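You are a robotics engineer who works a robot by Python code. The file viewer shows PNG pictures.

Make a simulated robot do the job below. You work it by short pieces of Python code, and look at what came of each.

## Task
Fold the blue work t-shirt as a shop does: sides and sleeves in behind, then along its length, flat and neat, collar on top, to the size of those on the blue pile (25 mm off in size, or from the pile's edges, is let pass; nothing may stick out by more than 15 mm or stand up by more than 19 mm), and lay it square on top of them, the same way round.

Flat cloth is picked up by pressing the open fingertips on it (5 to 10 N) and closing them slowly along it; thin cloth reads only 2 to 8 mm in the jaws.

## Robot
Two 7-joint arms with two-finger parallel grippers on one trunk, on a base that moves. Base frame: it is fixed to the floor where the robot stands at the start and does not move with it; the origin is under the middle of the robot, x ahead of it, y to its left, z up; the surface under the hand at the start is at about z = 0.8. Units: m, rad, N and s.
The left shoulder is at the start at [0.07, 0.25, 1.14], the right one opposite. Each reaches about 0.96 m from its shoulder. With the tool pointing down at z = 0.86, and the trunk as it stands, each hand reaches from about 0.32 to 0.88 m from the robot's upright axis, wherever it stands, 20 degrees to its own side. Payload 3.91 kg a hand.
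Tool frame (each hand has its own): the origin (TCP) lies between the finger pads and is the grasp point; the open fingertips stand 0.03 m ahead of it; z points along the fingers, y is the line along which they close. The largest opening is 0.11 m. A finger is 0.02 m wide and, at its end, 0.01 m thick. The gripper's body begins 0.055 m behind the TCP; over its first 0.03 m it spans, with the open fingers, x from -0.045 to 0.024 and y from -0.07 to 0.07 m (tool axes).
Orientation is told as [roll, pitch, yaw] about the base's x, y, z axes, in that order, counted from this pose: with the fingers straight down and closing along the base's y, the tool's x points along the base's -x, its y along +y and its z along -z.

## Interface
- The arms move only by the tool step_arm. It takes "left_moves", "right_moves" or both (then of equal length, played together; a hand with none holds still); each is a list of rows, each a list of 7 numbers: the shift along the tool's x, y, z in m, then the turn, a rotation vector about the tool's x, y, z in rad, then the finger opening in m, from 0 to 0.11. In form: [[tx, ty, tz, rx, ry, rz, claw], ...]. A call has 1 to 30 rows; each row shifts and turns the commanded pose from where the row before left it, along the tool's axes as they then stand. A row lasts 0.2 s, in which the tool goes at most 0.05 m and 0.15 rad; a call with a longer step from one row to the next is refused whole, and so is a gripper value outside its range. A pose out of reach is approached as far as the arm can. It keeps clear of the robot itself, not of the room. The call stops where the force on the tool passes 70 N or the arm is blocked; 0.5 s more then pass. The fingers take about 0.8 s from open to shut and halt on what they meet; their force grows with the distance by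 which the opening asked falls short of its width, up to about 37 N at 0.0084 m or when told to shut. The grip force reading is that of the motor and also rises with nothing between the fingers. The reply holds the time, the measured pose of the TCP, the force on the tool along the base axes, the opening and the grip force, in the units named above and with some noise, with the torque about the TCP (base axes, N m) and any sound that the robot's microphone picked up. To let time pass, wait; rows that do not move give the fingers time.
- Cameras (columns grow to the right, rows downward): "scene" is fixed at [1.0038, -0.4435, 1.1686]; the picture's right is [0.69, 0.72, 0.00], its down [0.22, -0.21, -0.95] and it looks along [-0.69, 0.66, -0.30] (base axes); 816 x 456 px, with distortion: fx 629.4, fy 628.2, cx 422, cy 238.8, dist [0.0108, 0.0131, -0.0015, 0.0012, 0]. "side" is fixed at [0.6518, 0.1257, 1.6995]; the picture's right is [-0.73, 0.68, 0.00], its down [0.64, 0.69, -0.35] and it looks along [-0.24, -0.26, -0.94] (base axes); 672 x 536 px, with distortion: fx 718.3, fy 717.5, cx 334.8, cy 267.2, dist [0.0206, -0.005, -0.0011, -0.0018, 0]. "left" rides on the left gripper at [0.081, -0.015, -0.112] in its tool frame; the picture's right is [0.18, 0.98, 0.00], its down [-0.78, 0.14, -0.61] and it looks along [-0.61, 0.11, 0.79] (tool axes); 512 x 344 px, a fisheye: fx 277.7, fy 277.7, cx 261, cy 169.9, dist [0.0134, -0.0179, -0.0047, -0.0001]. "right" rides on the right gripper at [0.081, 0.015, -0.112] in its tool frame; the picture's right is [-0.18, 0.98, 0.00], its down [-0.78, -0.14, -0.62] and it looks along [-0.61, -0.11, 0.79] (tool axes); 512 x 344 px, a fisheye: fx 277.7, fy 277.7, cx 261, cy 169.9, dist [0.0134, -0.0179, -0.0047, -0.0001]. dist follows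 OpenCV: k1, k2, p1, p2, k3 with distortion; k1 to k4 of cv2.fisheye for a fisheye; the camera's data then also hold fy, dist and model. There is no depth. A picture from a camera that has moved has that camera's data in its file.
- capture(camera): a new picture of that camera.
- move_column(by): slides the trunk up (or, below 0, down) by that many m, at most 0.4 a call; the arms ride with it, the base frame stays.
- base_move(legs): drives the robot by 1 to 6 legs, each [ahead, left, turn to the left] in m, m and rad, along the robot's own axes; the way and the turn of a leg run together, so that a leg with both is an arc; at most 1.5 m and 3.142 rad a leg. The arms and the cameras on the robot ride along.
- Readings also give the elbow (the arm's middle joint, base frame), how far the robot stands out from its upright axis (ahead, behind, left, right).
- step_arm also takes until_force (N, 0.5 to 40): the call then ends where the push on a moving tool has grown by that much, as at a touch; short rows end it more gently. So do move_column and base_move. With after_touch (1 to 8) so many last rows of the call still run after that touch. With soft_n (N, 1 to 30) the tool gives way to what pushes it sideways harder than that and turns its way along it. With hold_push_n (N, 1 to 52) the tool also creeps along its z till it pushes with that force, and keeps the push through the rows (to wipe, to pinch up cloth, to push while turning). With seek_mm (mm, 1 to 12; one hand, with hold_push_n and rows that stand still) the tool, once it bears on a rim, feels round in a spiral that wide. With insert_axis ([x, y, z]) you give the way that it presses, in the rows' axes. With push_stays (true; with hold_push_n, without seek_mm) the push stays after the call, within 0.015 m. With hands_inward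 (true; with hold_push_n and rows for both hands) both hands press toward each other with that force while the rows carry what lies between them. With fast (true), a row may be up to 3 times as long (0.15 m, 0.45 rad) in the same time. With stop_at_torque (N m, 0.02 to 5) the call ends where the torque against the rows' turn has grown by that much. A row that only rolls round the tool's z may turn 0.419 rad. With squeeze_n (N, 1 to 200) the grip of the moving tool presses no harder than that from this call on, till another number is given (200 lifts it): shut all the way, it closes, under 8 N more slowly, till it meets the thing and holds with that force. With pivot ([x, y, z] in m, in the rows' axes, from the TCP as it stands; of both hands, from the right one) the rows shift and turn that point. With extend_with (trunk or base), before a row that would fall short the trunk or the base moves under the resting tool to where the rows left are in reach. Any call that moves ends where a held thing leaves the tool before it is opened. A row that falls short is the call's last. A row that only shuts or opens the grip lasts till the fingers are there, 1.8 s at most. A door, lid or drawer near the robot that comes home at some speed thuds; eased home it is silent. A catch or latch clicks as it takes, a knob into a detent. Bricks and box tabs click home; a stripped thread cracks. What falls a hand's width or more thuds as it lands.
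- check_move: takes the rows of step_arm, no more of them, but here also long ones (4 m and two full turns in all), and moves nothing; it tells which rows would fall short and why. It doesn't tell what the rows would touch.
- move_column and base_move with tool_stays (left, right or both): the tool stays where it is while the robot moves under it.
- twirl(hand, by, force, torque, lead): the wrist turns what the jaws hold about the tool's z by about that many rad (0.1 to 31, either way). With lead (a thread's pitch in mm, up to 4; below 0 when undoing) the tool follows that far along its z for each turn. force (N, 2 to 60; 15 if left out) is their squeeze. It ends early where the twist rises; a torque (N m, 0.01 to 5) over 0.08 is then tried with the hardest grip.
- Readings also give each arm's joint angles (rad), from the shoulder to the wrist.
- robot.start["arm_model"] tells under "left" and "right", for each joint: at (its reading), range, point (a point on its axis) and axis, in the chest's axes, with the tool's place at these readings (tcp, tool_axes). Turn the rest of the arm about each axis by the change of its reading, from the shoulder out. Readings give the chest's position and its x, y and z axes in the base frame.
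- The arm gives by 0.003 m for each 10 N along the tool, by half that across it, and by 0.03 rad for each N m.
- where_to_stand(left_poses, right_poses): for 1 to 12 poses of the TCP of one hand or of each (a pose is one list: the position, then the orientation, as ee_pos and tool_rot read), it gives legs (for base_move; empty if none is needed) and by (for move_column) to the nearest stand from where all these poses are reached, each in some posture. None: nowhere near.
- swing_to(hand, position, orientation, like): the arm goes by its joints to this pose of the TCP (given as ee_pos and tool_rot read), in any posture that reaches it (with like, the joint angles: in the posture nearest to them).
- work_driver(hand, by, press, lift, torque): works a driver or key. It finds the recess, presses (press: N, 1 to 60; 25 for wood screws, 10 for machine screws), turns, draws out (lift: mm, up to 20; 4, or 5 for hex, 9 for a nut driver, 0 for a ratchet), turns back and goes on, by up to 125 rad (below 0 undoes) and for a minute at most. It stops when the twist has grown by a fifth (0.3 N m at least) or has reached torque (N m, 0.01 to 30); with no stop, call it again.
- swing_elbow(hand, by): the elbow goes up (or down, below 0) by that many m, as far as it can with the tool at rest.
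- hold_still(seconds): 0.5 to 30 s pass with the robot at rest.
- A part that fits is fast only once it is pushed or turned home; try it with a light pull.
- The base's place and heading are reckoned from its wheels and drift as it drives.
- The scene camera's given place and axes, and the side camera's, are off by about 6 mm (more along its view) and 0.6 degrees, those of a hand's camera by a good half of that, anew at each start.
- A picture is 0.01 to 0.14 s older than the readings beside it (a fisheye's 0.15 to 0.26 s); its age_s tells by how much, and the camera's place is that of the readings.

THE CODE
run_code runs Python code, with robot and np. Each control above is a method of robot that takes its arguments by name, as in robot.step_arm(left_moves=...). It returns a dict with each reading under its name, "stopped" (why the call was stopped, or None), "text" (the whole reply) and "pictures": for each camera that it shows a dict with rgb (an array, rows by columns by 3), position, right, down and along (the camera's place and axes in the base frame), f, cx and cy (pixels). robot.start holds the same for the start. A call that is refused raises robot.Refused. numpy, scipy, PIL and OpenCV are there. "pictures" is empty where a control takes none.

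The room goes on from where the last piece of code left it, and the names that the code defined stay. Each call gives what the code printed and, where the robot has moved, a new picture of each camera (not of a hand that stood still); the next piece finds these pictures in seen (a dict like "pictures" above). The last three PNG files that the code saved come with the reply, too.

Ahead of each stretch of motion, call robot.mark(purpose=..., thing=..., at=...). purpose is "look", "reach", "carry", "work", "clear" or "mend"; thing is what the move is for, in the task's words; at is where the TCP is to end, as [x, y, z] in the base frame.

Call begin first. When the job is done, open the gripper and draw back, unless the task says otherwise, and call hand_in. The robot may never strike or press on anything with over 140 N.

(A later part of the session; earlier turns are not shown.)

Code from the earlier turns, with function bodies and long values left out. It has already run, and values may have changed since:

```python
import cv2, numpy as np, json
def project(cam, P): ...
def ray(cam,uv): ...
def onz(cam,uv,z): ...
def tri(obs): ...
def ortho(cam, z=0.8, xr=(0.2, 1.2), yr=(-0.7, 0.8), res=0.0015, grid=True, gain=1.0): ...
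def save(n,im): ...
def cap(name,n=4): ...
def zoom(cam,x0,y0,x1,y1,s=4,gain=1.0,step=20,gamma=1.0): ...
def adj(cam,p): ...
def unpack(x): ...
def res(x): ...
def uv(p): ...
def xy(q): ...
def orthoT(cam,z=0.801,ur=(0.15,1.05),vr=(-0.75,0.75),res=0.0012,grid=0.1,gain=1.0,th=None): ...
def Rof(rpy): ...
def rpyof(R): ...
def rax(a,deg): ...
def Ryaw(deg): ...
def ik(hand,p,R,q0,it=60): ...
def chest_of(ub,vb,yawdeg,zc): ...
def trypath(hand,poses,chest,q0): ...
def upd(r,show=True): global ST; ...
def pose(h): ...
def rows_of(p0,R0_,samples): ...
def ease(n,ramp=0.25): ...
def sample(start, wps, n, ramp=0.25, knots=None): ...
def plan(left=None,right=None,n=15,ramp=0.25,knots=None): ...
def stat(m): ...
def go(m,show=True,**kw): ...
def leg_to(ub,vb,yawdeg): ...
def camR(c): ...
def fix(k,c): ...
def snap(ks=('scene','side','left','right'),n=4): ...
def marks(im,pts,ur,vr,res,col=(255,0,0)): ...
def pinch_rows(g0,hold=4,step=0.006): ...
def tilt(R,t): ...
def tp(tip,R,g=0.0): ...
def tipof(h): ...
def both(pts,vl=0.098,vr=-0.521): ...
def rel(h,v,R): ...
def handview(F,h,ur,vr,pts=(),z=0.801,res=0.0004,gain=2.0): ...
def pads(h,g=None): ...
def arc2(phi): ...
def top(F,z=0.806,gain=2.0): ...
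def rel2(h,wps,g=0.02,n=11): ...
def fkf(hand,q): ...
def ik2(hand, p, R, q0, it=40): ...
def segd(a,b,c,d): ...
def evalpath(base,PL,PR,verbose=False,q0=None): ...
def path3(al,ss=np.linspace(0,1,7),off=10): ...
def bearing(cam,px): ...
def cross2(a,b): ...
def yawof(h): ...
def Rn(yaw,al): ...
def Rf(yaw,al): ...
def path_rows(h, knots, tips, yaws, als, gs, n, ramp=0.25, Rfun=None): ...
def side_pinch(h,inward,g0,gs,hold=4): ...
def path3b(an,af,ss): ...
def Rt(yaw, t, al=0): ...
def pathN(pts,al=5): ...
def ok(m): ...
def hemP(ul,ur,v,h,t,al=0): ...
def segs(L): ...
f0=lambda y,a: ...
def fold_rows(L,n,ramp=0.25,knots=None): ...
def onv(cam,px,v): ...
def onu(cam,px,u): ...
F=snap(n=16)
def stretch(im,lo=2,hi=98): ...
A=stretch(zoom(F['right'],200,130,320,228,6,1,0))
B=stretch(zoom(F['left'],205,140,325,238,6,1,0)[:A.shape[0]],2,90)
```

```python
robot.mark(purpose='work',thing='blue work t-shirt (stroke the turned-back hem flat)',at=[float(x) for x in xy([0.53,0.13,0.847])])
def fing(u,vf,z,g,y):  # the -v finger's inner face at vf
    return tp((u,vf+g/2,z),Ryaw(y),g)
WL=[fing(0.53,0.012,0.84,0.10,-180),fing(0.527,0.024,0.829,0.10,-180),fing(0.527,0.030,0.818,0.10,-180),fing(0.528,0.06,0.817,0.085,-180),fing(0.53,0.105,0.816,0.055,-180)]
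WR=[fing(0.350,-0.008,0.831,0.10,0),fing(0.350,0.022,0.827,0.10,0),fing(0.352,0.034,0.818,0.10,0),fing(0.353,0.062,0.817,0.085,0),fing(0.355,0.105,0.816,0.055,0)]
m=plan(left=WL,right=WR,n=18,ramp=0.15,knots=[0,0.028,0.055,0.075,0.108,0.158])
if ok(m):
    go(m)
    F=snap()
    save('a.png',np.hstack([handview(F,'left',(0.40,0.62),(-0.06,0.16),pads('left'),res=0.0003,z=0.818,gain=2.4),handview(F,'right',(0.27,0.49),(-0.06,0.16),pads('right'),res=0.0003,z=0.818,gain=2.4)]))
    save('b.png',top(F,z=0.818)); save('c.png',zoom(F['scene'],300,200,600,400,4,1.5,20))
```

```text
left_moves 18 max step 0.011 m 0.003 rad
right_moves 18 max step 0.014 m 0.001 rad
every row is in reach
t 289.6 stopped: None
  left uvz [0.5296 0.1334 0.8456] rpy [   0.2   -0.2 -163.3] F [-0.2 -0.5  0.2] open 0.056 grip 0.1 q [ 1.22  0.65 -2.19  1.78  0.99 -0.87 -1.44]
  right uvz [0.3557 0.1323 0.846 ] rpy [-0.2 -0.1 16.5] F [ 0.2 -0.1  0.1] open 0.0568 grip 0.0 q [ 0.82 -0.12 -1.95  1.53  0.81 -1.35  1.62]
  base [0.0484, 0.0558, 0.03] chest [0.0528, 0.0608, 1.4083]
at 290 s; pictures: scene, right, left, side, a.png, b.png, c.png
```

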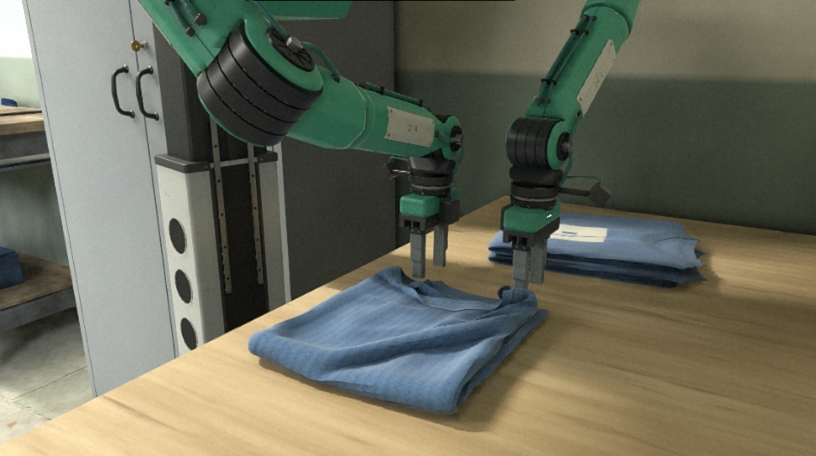

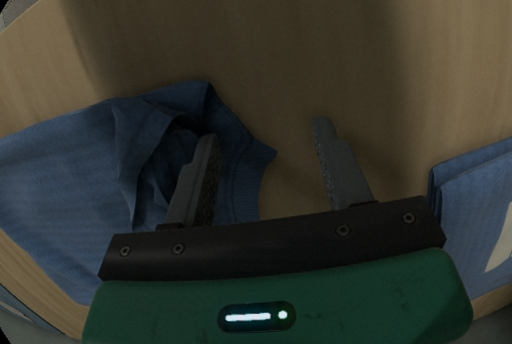

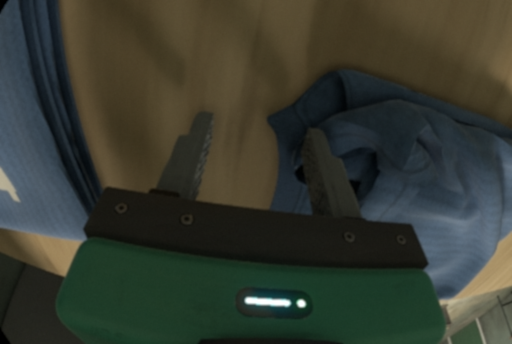

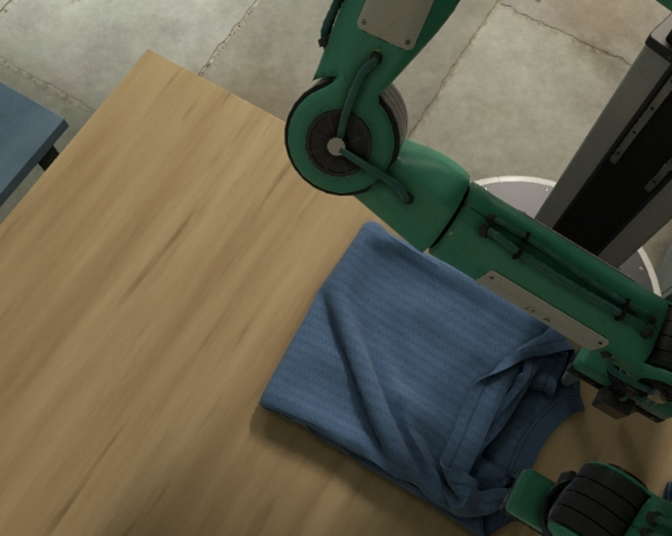

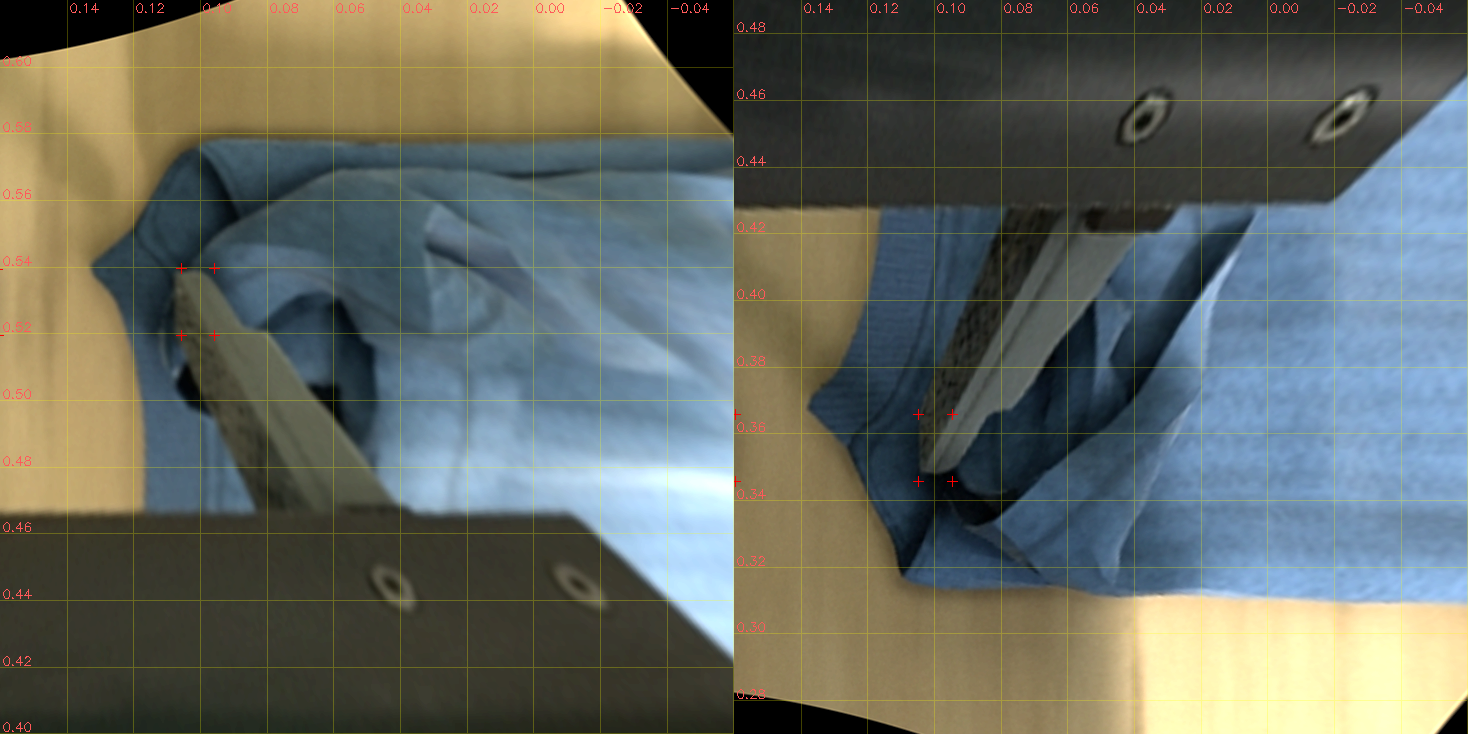

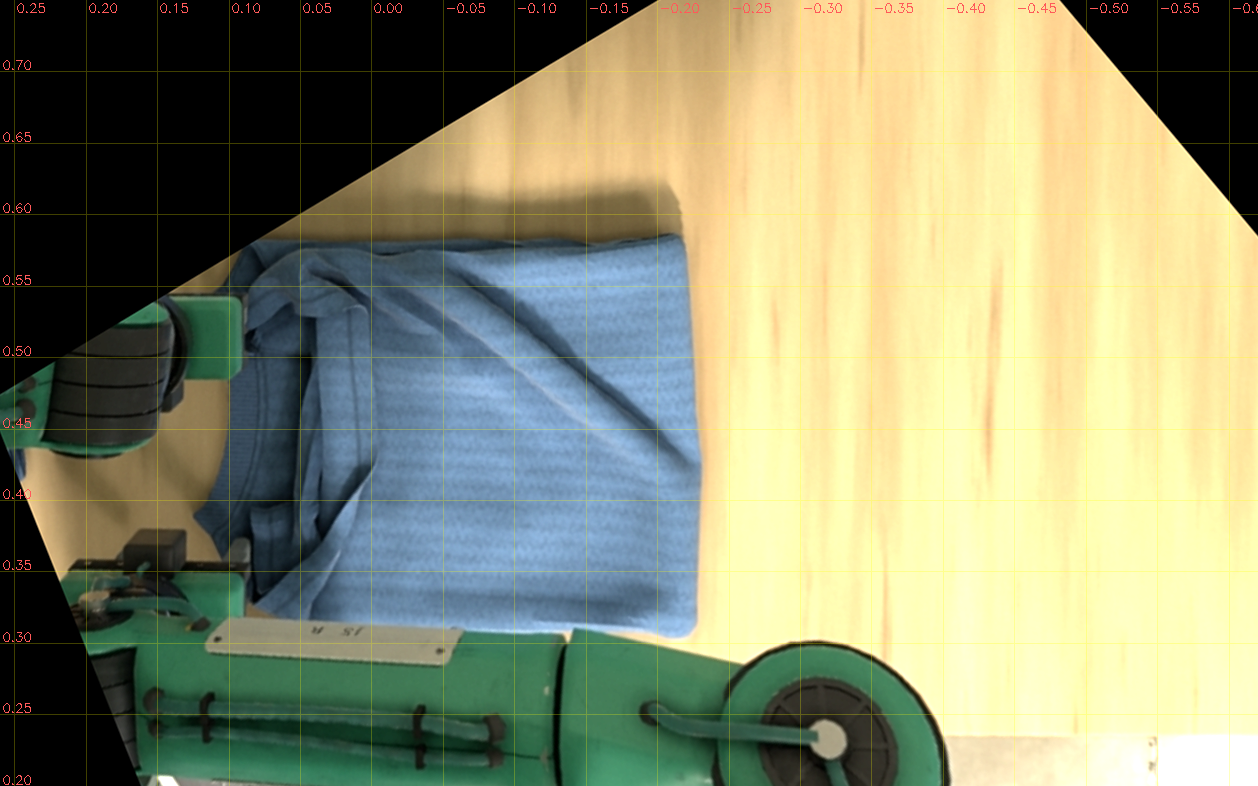

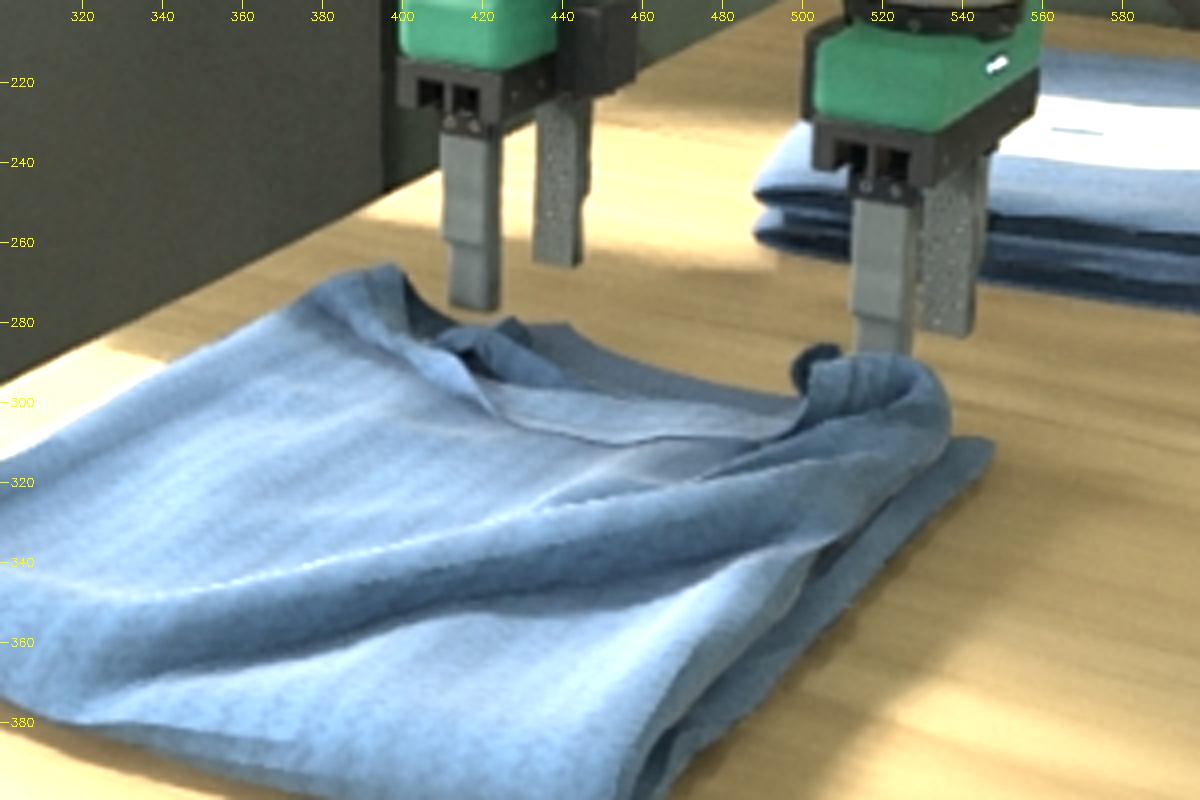

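```python
robot.mark(purpose='work',thing='blue work t-shirt (stroke the turned-back hem flat)',at=[float(x) for x in xy([0.47,0.016,0.868])])
tl=tipof('left'); tr=tipof('right'); n=18
ml=path_rows('left',[0,0.22,0.62,1],[tl,(0.527,0.138,0.856),(0.49,0.07,0.872),(0.47,0.016,0.84)],[-180,-170,-115,-90],[0]*4,[0.056,0.06,0.09,0.10],n,0.2,f0)
mr=path_rows('right',[0,0.16,0.55,1],[tr,(0.353,0.132,0.86),(0.345,-0.06,0.90),(0.345,-0.215,0.875)],[0,0,0,0],[0]*4,[0.056,0.056,0.05,0.05],n,0.2,f0)
m={'left_moves':ml,'right_moves':mr}
stat(m); c=robot.check_move(**m)['text']; print(c)
if 'every row is in reach' in c:
    go(m,fast=True)
    F=snap()
    save('a.png',np.hstack([handview(F,'left',(0.29,0.61),(-0.06,0.16),pads('left'),res=0.0004,z=0.818,gain=2.4),handview(F,'right',(0.27,0.59),(-0.3,-0.08),pads('right'),res=0.0004,z=0.818,gain=2.0)]))
    save('c.png',zoom(F['scene'],470,190,730,310,5,1.5,20))
```

```text
left_moves 18 max step 0.018 m 0.199 rad
right_moves 18 max step 0.046 m 0.004 rad
every row is in reach
t 294.5 stopped: None
  left uvz [0.4694 0.016  0.8689] rpy [  0.    0.5 -73.5] F [-0.4  0.2  0. ] open 0.099 grip 0.0 q [ 0.96  0.49 -1.82  1.81  0.87 -1.24  0.21]
  right uvz [ 0.3442 -0.2152  0.9038] rpy [ 0.5 -0.1 16.6] F [ 0.2 -0.5  0.5] open 0.0508 grip 0.1 q [ 1.08  0.75 -2.02  2.11  0.79 -1.14  1.35]
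  base [0.0484, 0.0558, 0.03] chest [0.0529, 0.0582, 1.4078]
at 294 s; pictures: scene, right, left, side, a.png, c.png
```

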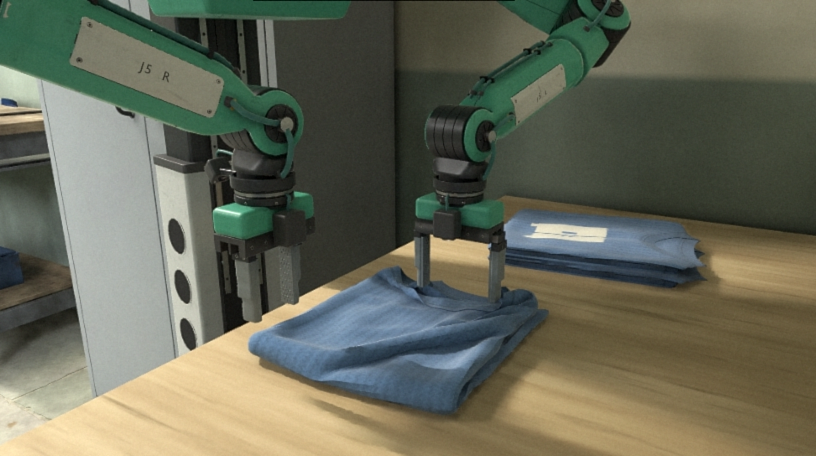

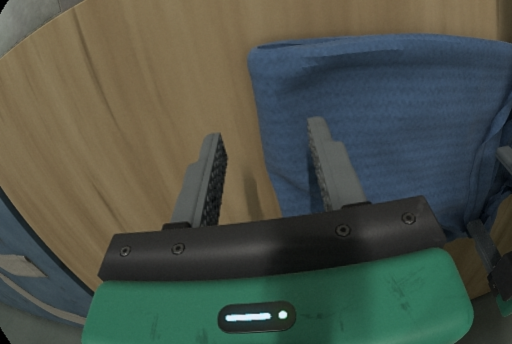

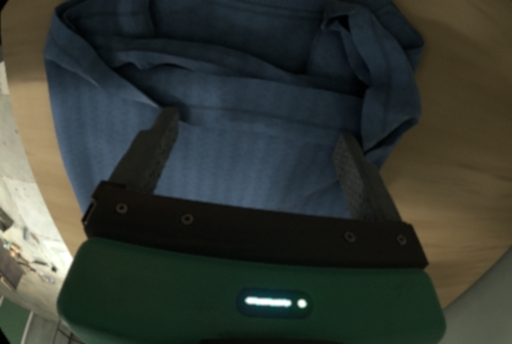

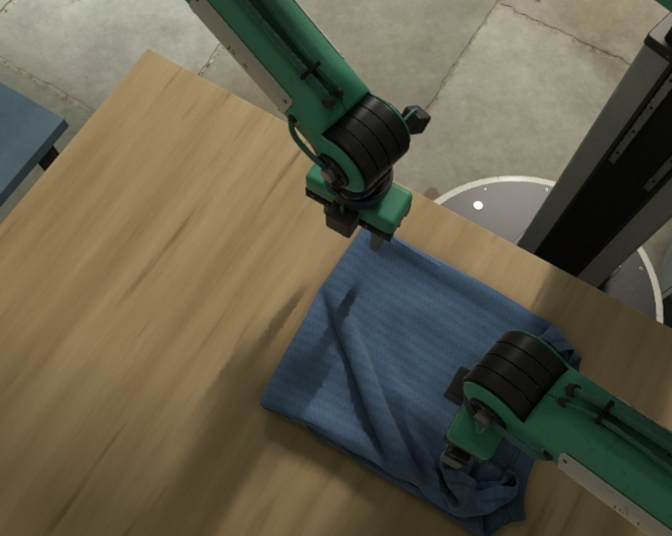

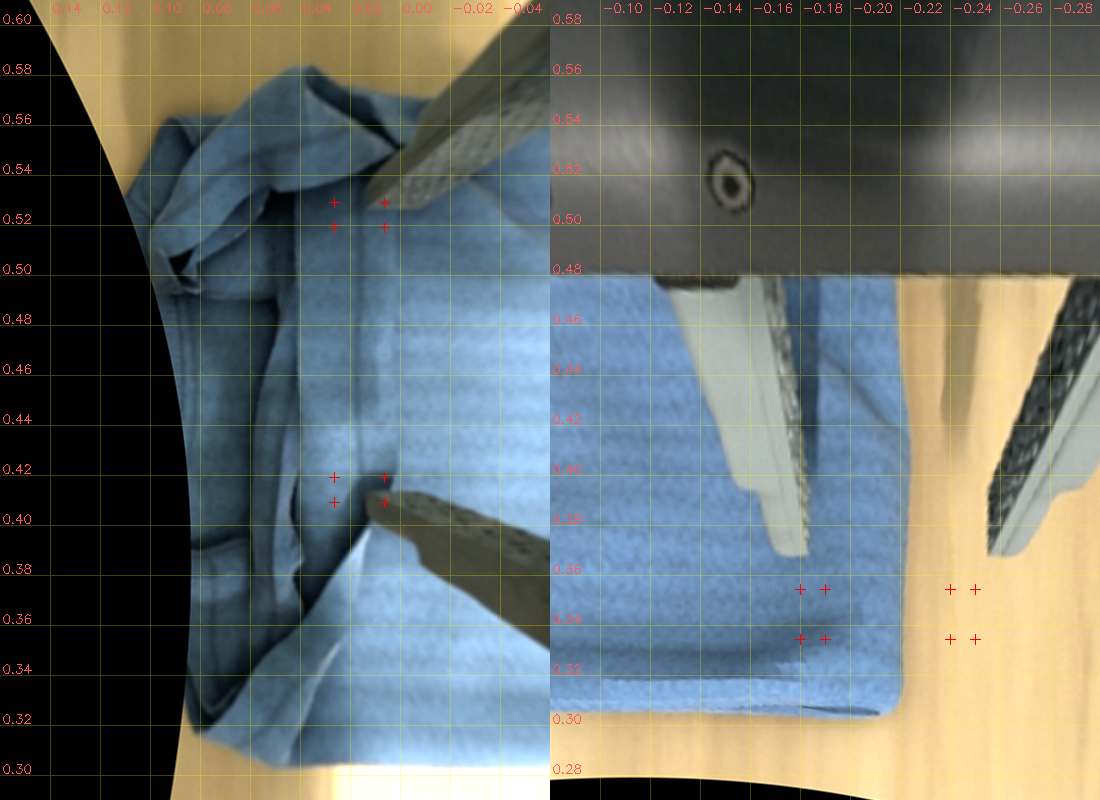

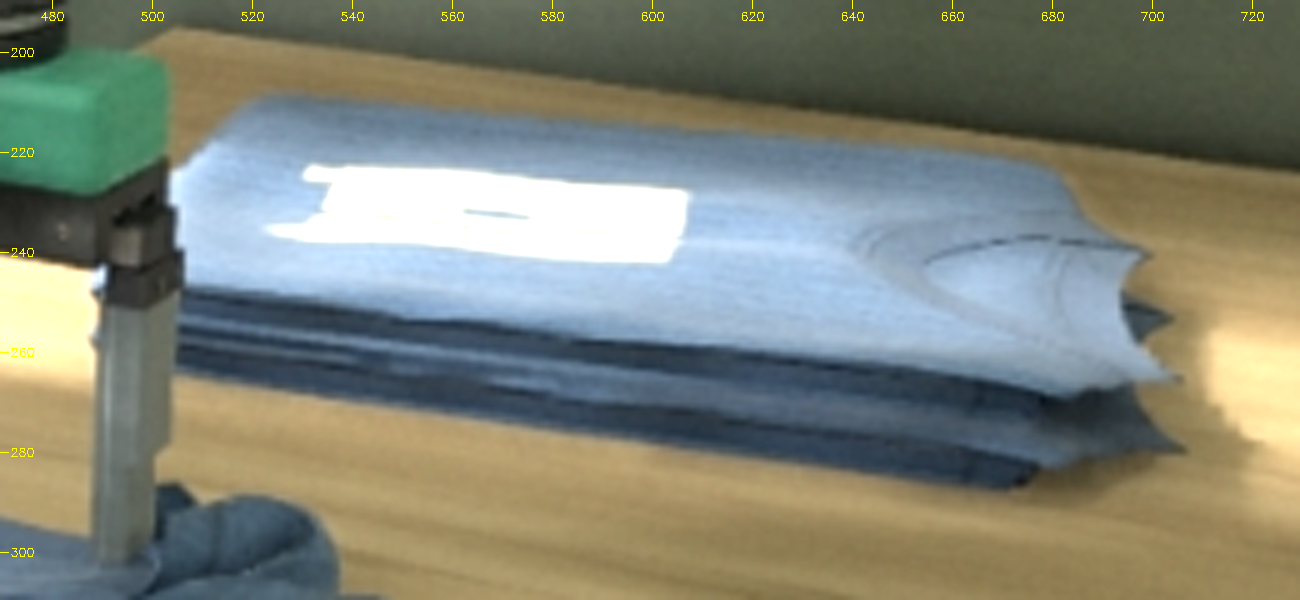

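```python
robot.mark(purpose='work',thing='blue work t-shirt (stroke the turned-back hem flat)',at=[float(x) for x in xy([0.475,0.088,0.84])])
W=[tp((0.474,0.016,0.822),Ryaw(-90),0.084),tp((0.474,0.018,0.8118),Ryaw(-90),0.084),tp((0.474,0.04,0.811),Ryaw(-90),0.084),tp((0.475,0.086,0.8095),Ryaw(-90),0.084)]
m=plan(left=W,n=14,ramp=0.15,knots=[0,0.02,0.04,0.068,0.115])
if ok(m):
    go(m)
    F=snap()
    save('a.png',handview(F,'left',(0.29,0.61),(-0.06,0.16),pads('left'),res=0.0003,z=0.815,gain=2.4))
    save('b.png',top(F,z=0.818)); save('c.png',zoom(F['scene'],300,200,600,400,4,1.5,20))
```

```text
left_moves 14 max step 0.010 m 0.004 rad
every row is in reach
t 297.6 stopped: None
  left uvz [0.4748 0.0857 0.8396] rpy [  0.3  -0.1 -73.5] F [-0.1  0.   0.2] open 0.084 grip 0.1 q [ 0.92  0.64 -1.86  1.83  0.81 -1.13  0.15]
  right uvz [ 0.3445 -0.2148  0.9041] rpy [ 0.5 -0.1 16.6] F [ 0.2 -0.5  0.4] open 0.0508 grip 0.0 q [ 1.08  0.75 -2.02  2.1   0.79 -1.14  1.35]
  base [0.0484, 0.0558, 0.03] chest [0.0528, 0.0586, 1.4088]
at 298 s; pictures: scene, left, side, a.png, b.png, c.png
```

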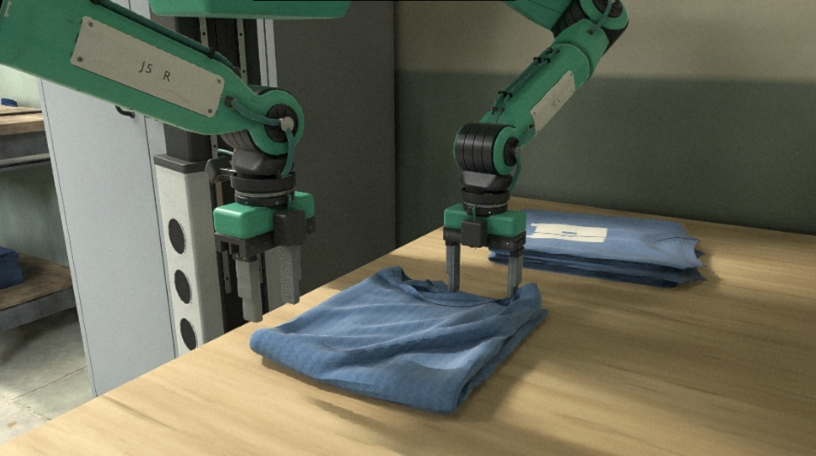

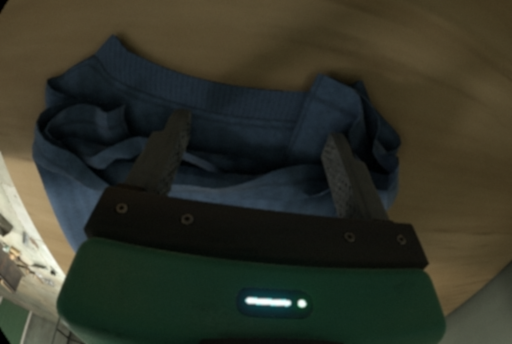

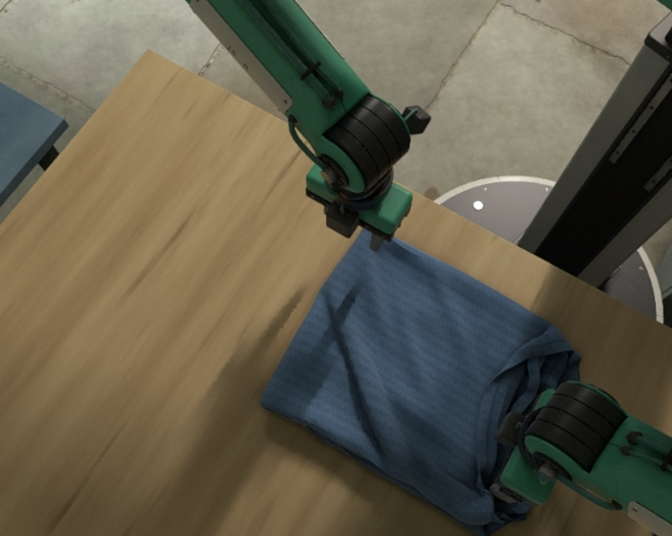

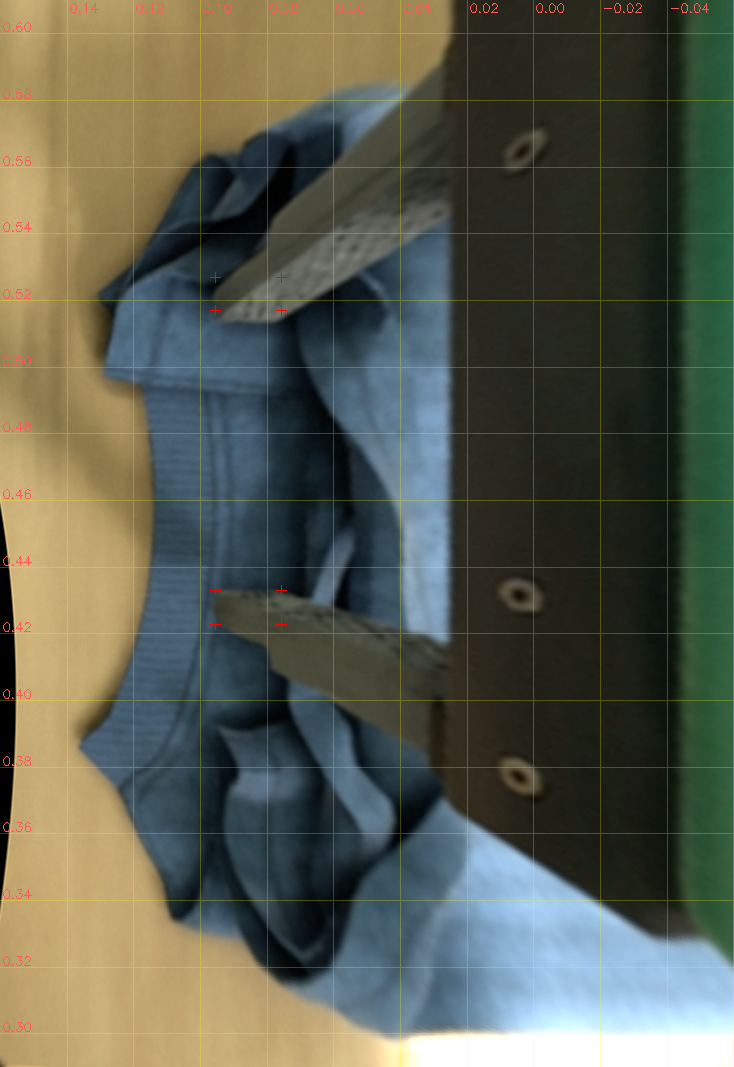

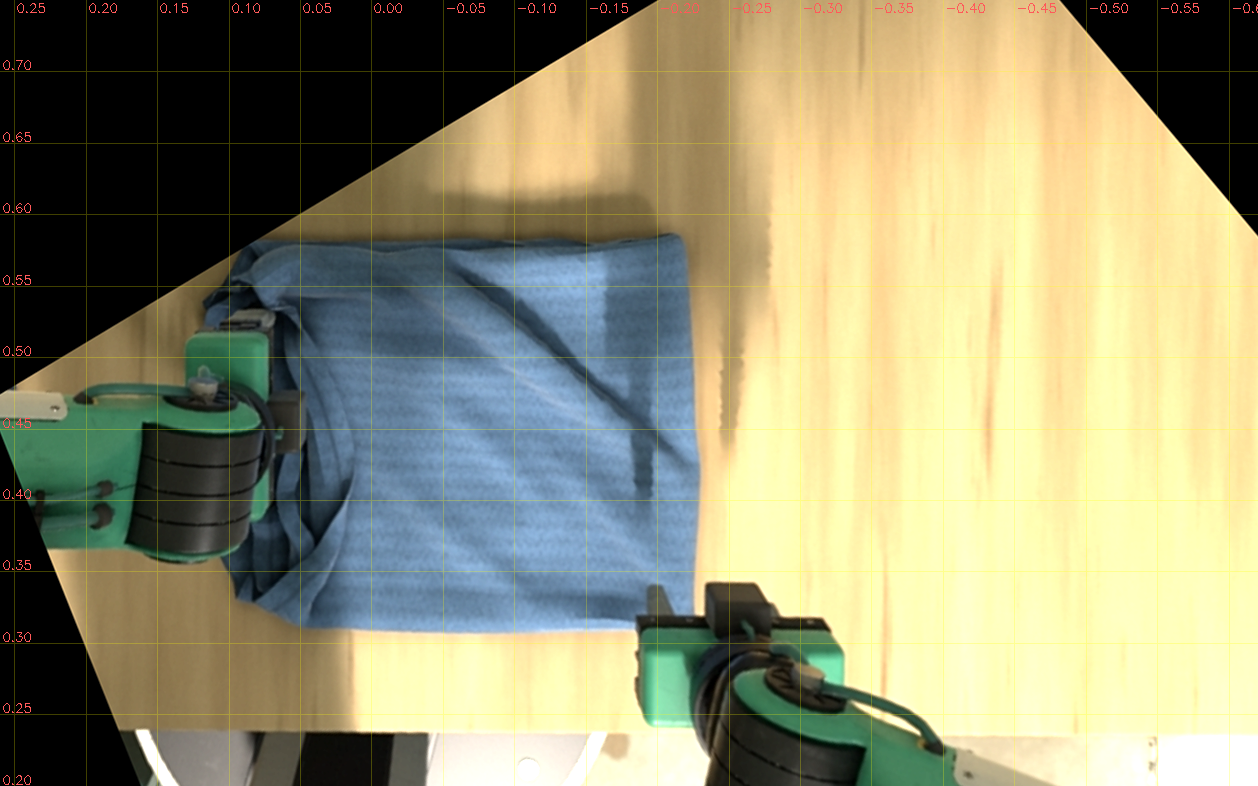

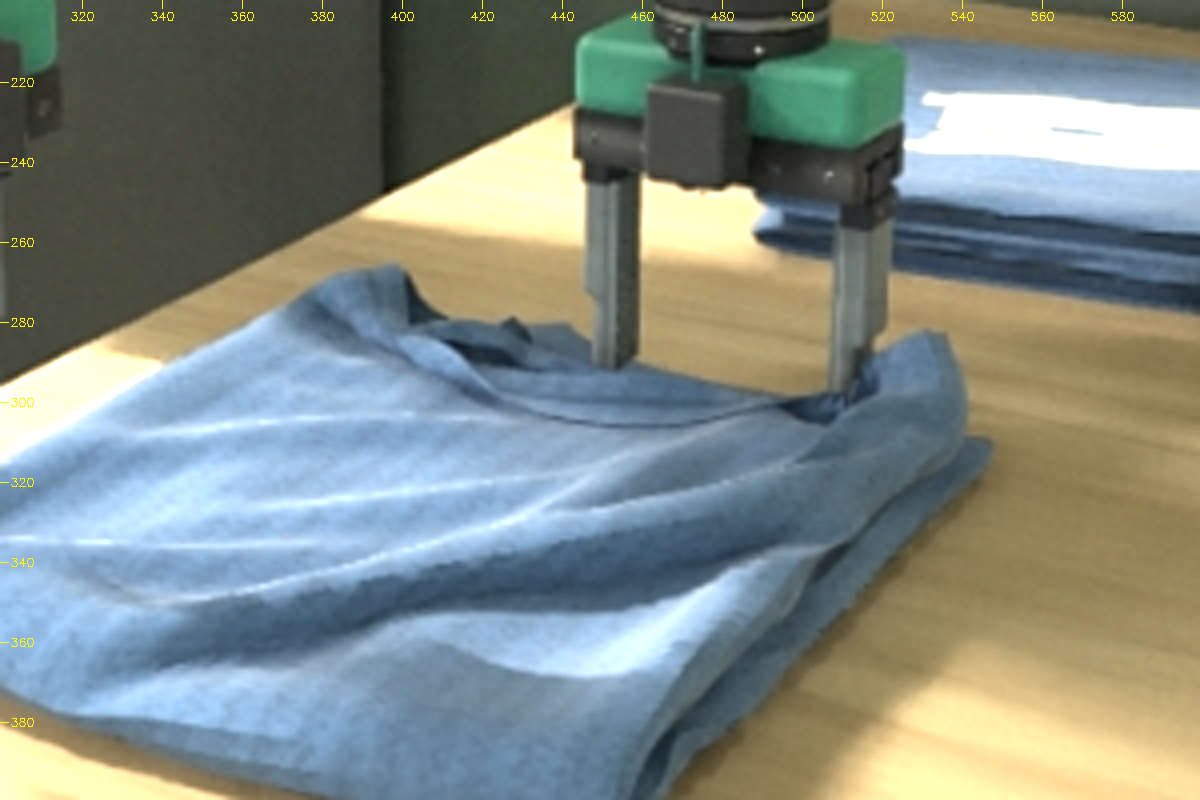

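```python
robot.mark(purpose='work',thing='blue work t-shirt (stroke the middle of the hem flat)',at=[float(x) for x in xy([0.44,0.02,0.866])])
W=[tp((0.473,0.086,0.838),Ryaw(-90),0.084),tp((0.455,0.05,0.85),Ryaw(-90),0.06),tp((0.438,0.02,0.836),Ryaw(-90),0.04)]
m=plan(left=W,n=8,ramp=0.2)
if ok(m):
    go(m)
    F=snap()
    save('a.png',handview(F,'left',(0.29,0.61),(-0.06,0.16),pads('left'),res=0.0003,z=0.815,gain=2.4))
    save('b.png',top(F,z=0.818)); save('c.png',zoom(F['scene'],300,200,600,400,4,1.5,20))
```

```text
left_moves 8 max step 0.020 m 0.003 rad
every row is in reach
t 300.1 stopped: None
  left uvz [0.4384 0.0192 0.8665] rpy [ -0.2  -0.1 -73.5] F [-0.2 -0.   0.1] open 0.04 grip 0.1 q [ 0.92  0.49 -1.84  1.86  0.82 -1.25  0.27]
  right uvz [ 0.3444 -0.2152  0.904 ] rpy [ 0.5 -0.1 16.6] F [ 0.  -0.3  0.5] open 0.0508 grip 0.0 q [ 1.08  0.75 -2.02  2.1   0.79 -1.14  1.35]
  base [0.0484, 0.0558, 0.03] chest [0.053, 0.058, 1.4091]
at 300 s; pictures: scene, left, side, a.png, b.png, c.png
```

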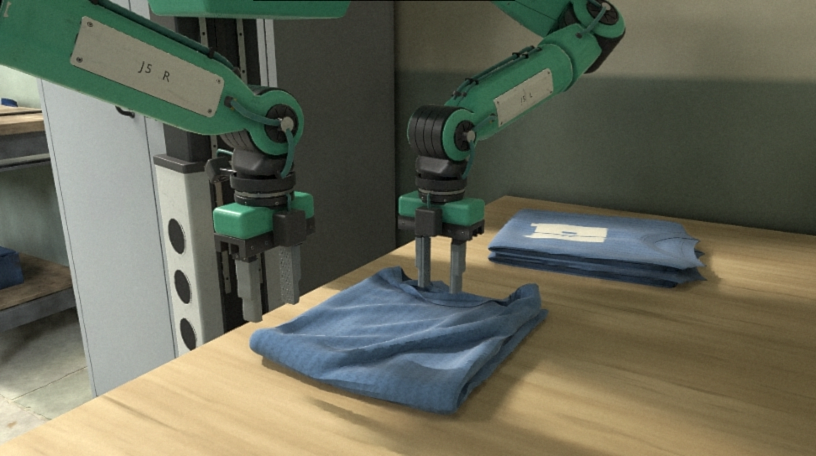

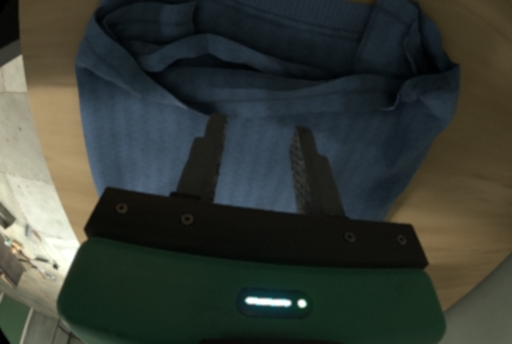

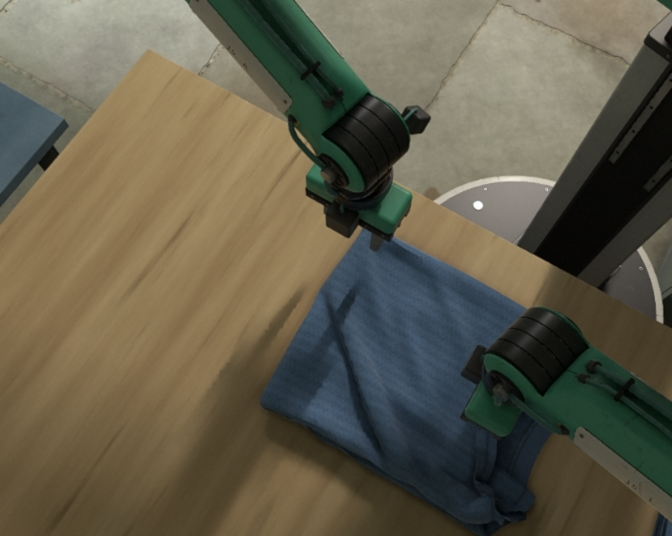

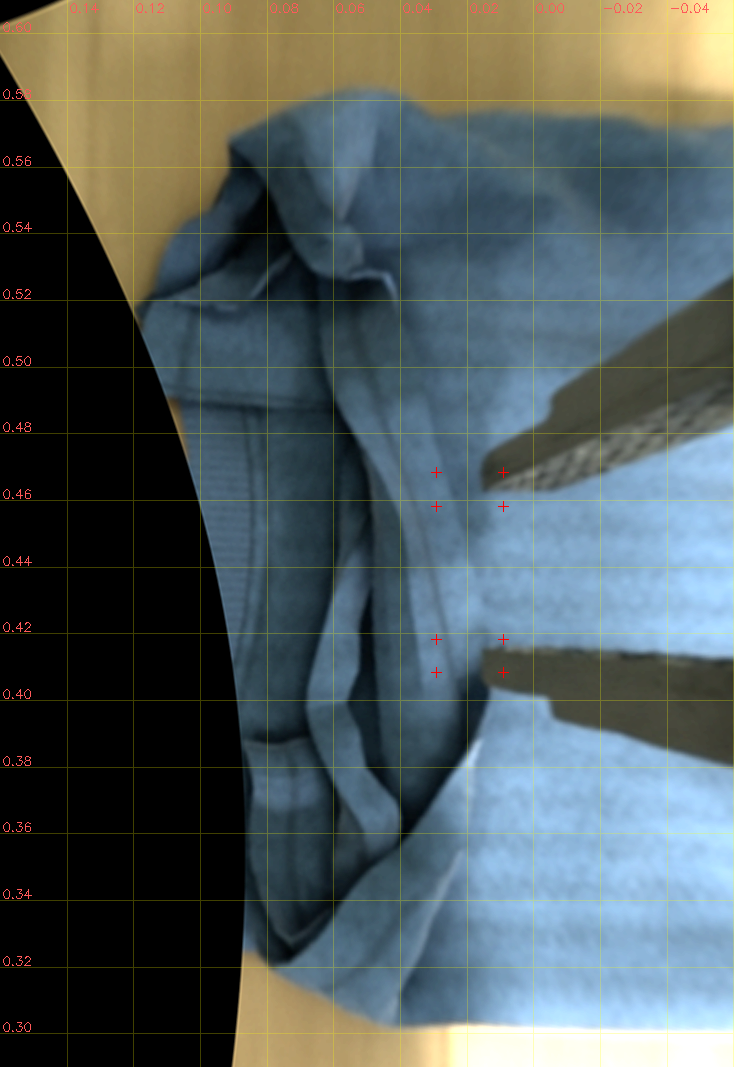

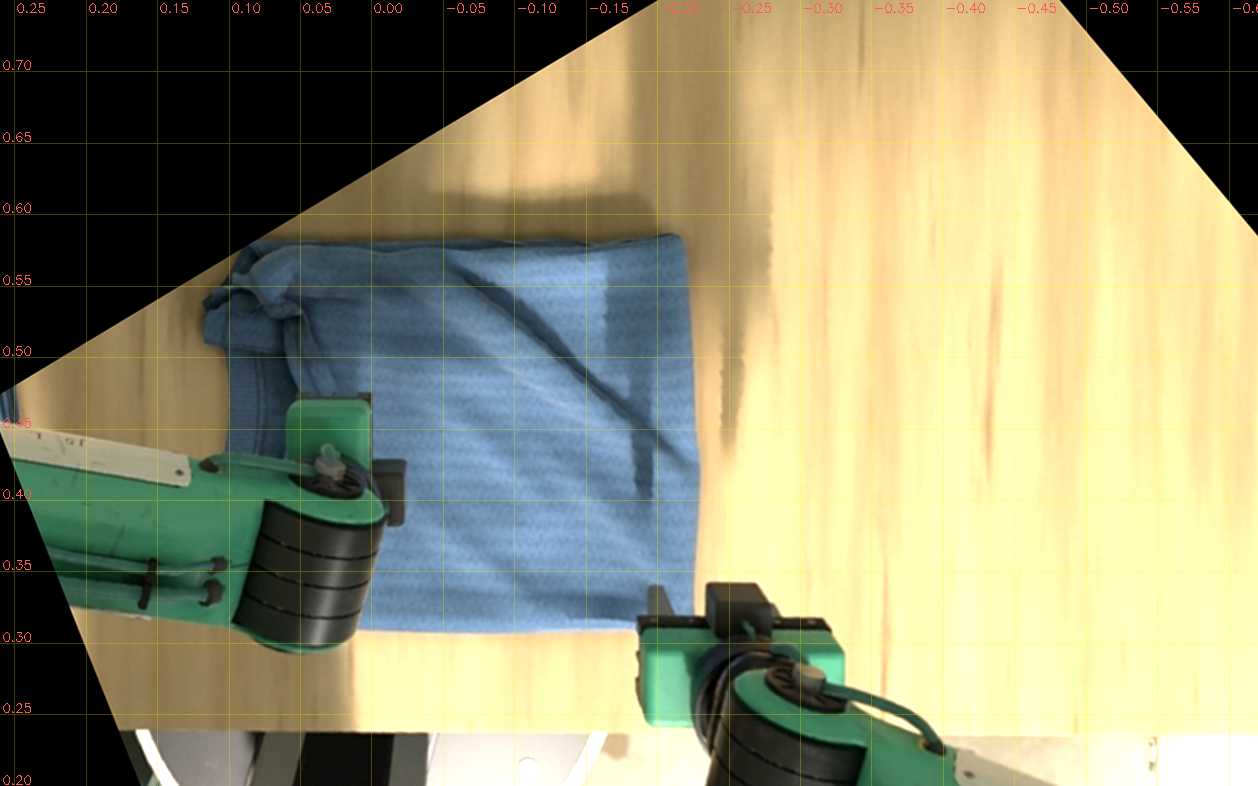

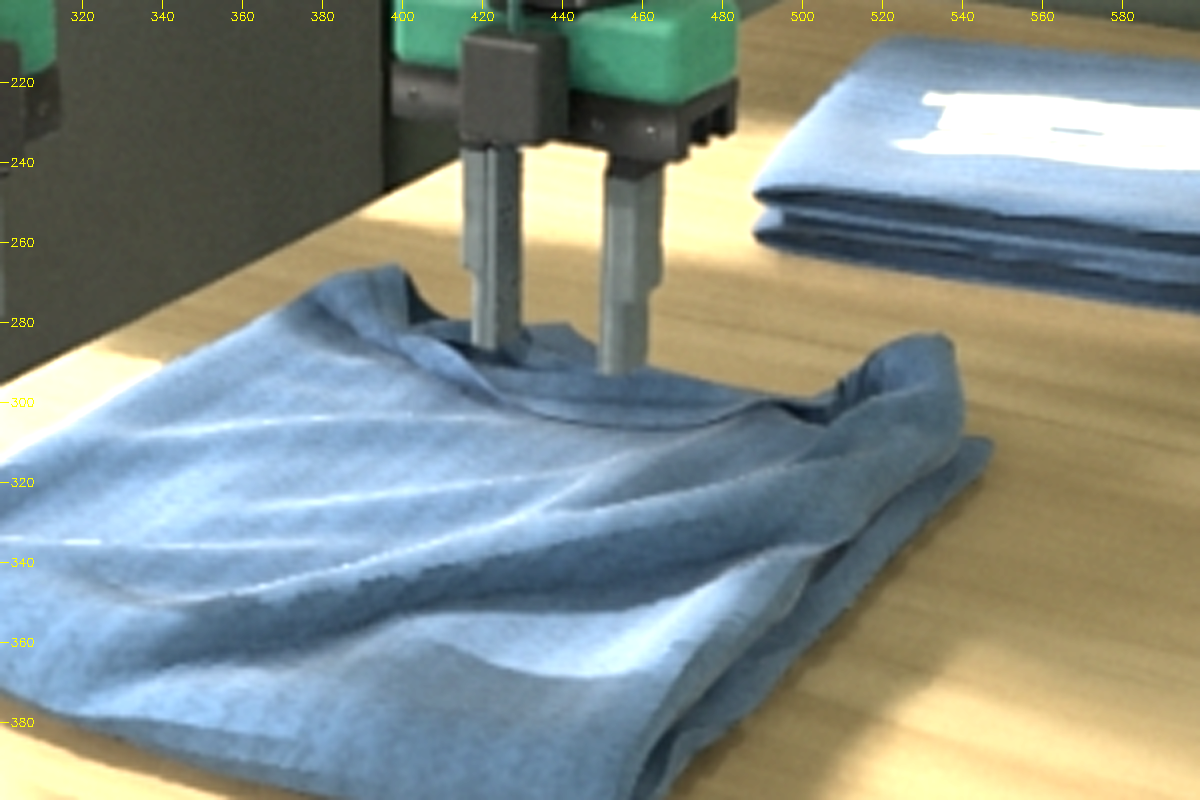

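```python
robot.mark(purpose='work',thing='blue work t-shirt (stroke the middle of the hem flat)',at=[float(x) for x in xy([0.436,0.095,0.836])])
W=[tp((0.436,0.028,0.82),Ryaw(-82),0.04),tp((0.436,0.031,0.8078),Ryaw(-81),0.04),tp((0.436,0.052,0.8068),Ryaw(-83),0.04),tp((0.436,0.092,0.8055),Ryaw(-88),0.04)]
m=plan(left=W,n=14,ramp=0.15,knots=[0,0.02,0.04,0.066,0.108])
if ok(m):
    go(m)
    F=snap()
    save('a.png',handview(F,'left',(0.29,0.61),(-0.06,0.16),pads('left'),res=0.0003,z=0.812,gain=2.4))
    save('b.png',top(F,z=0.818)); save('c.png',zoom(F['scene'],300,200,600,400,4,1.5,20))
```

```text
left_moves 14 max step 0.009 m 0.059 rad
every row is in reach
t 303.2 stopped: None
  left uvz [0.4365 0.0933 0.8355] rpy [ -0.1  -0.2 -71.6] F [-0.1 -0.5  0. ] open 0.04 grip 0.1 q [ 0.87  0.65 -1.88  1.9   0.73 -1.15  0.26]
  right uvz [ 0.3444 -0.2148  0.9041] rpy [ 0.5 -0.1 16.6] F [-0.  -0.4  0.3] open 0.0508 grip 0.0 q [ 1.08  0.75 -2.02  2.11  0.8  -1.14  1.35]
  base [0.0484, 0.0558, 0.03] chest [0.0525, 0.0586, 1.4076]
at 303 s; pictures: scene, left, side, a.png, b.png, c.png
```

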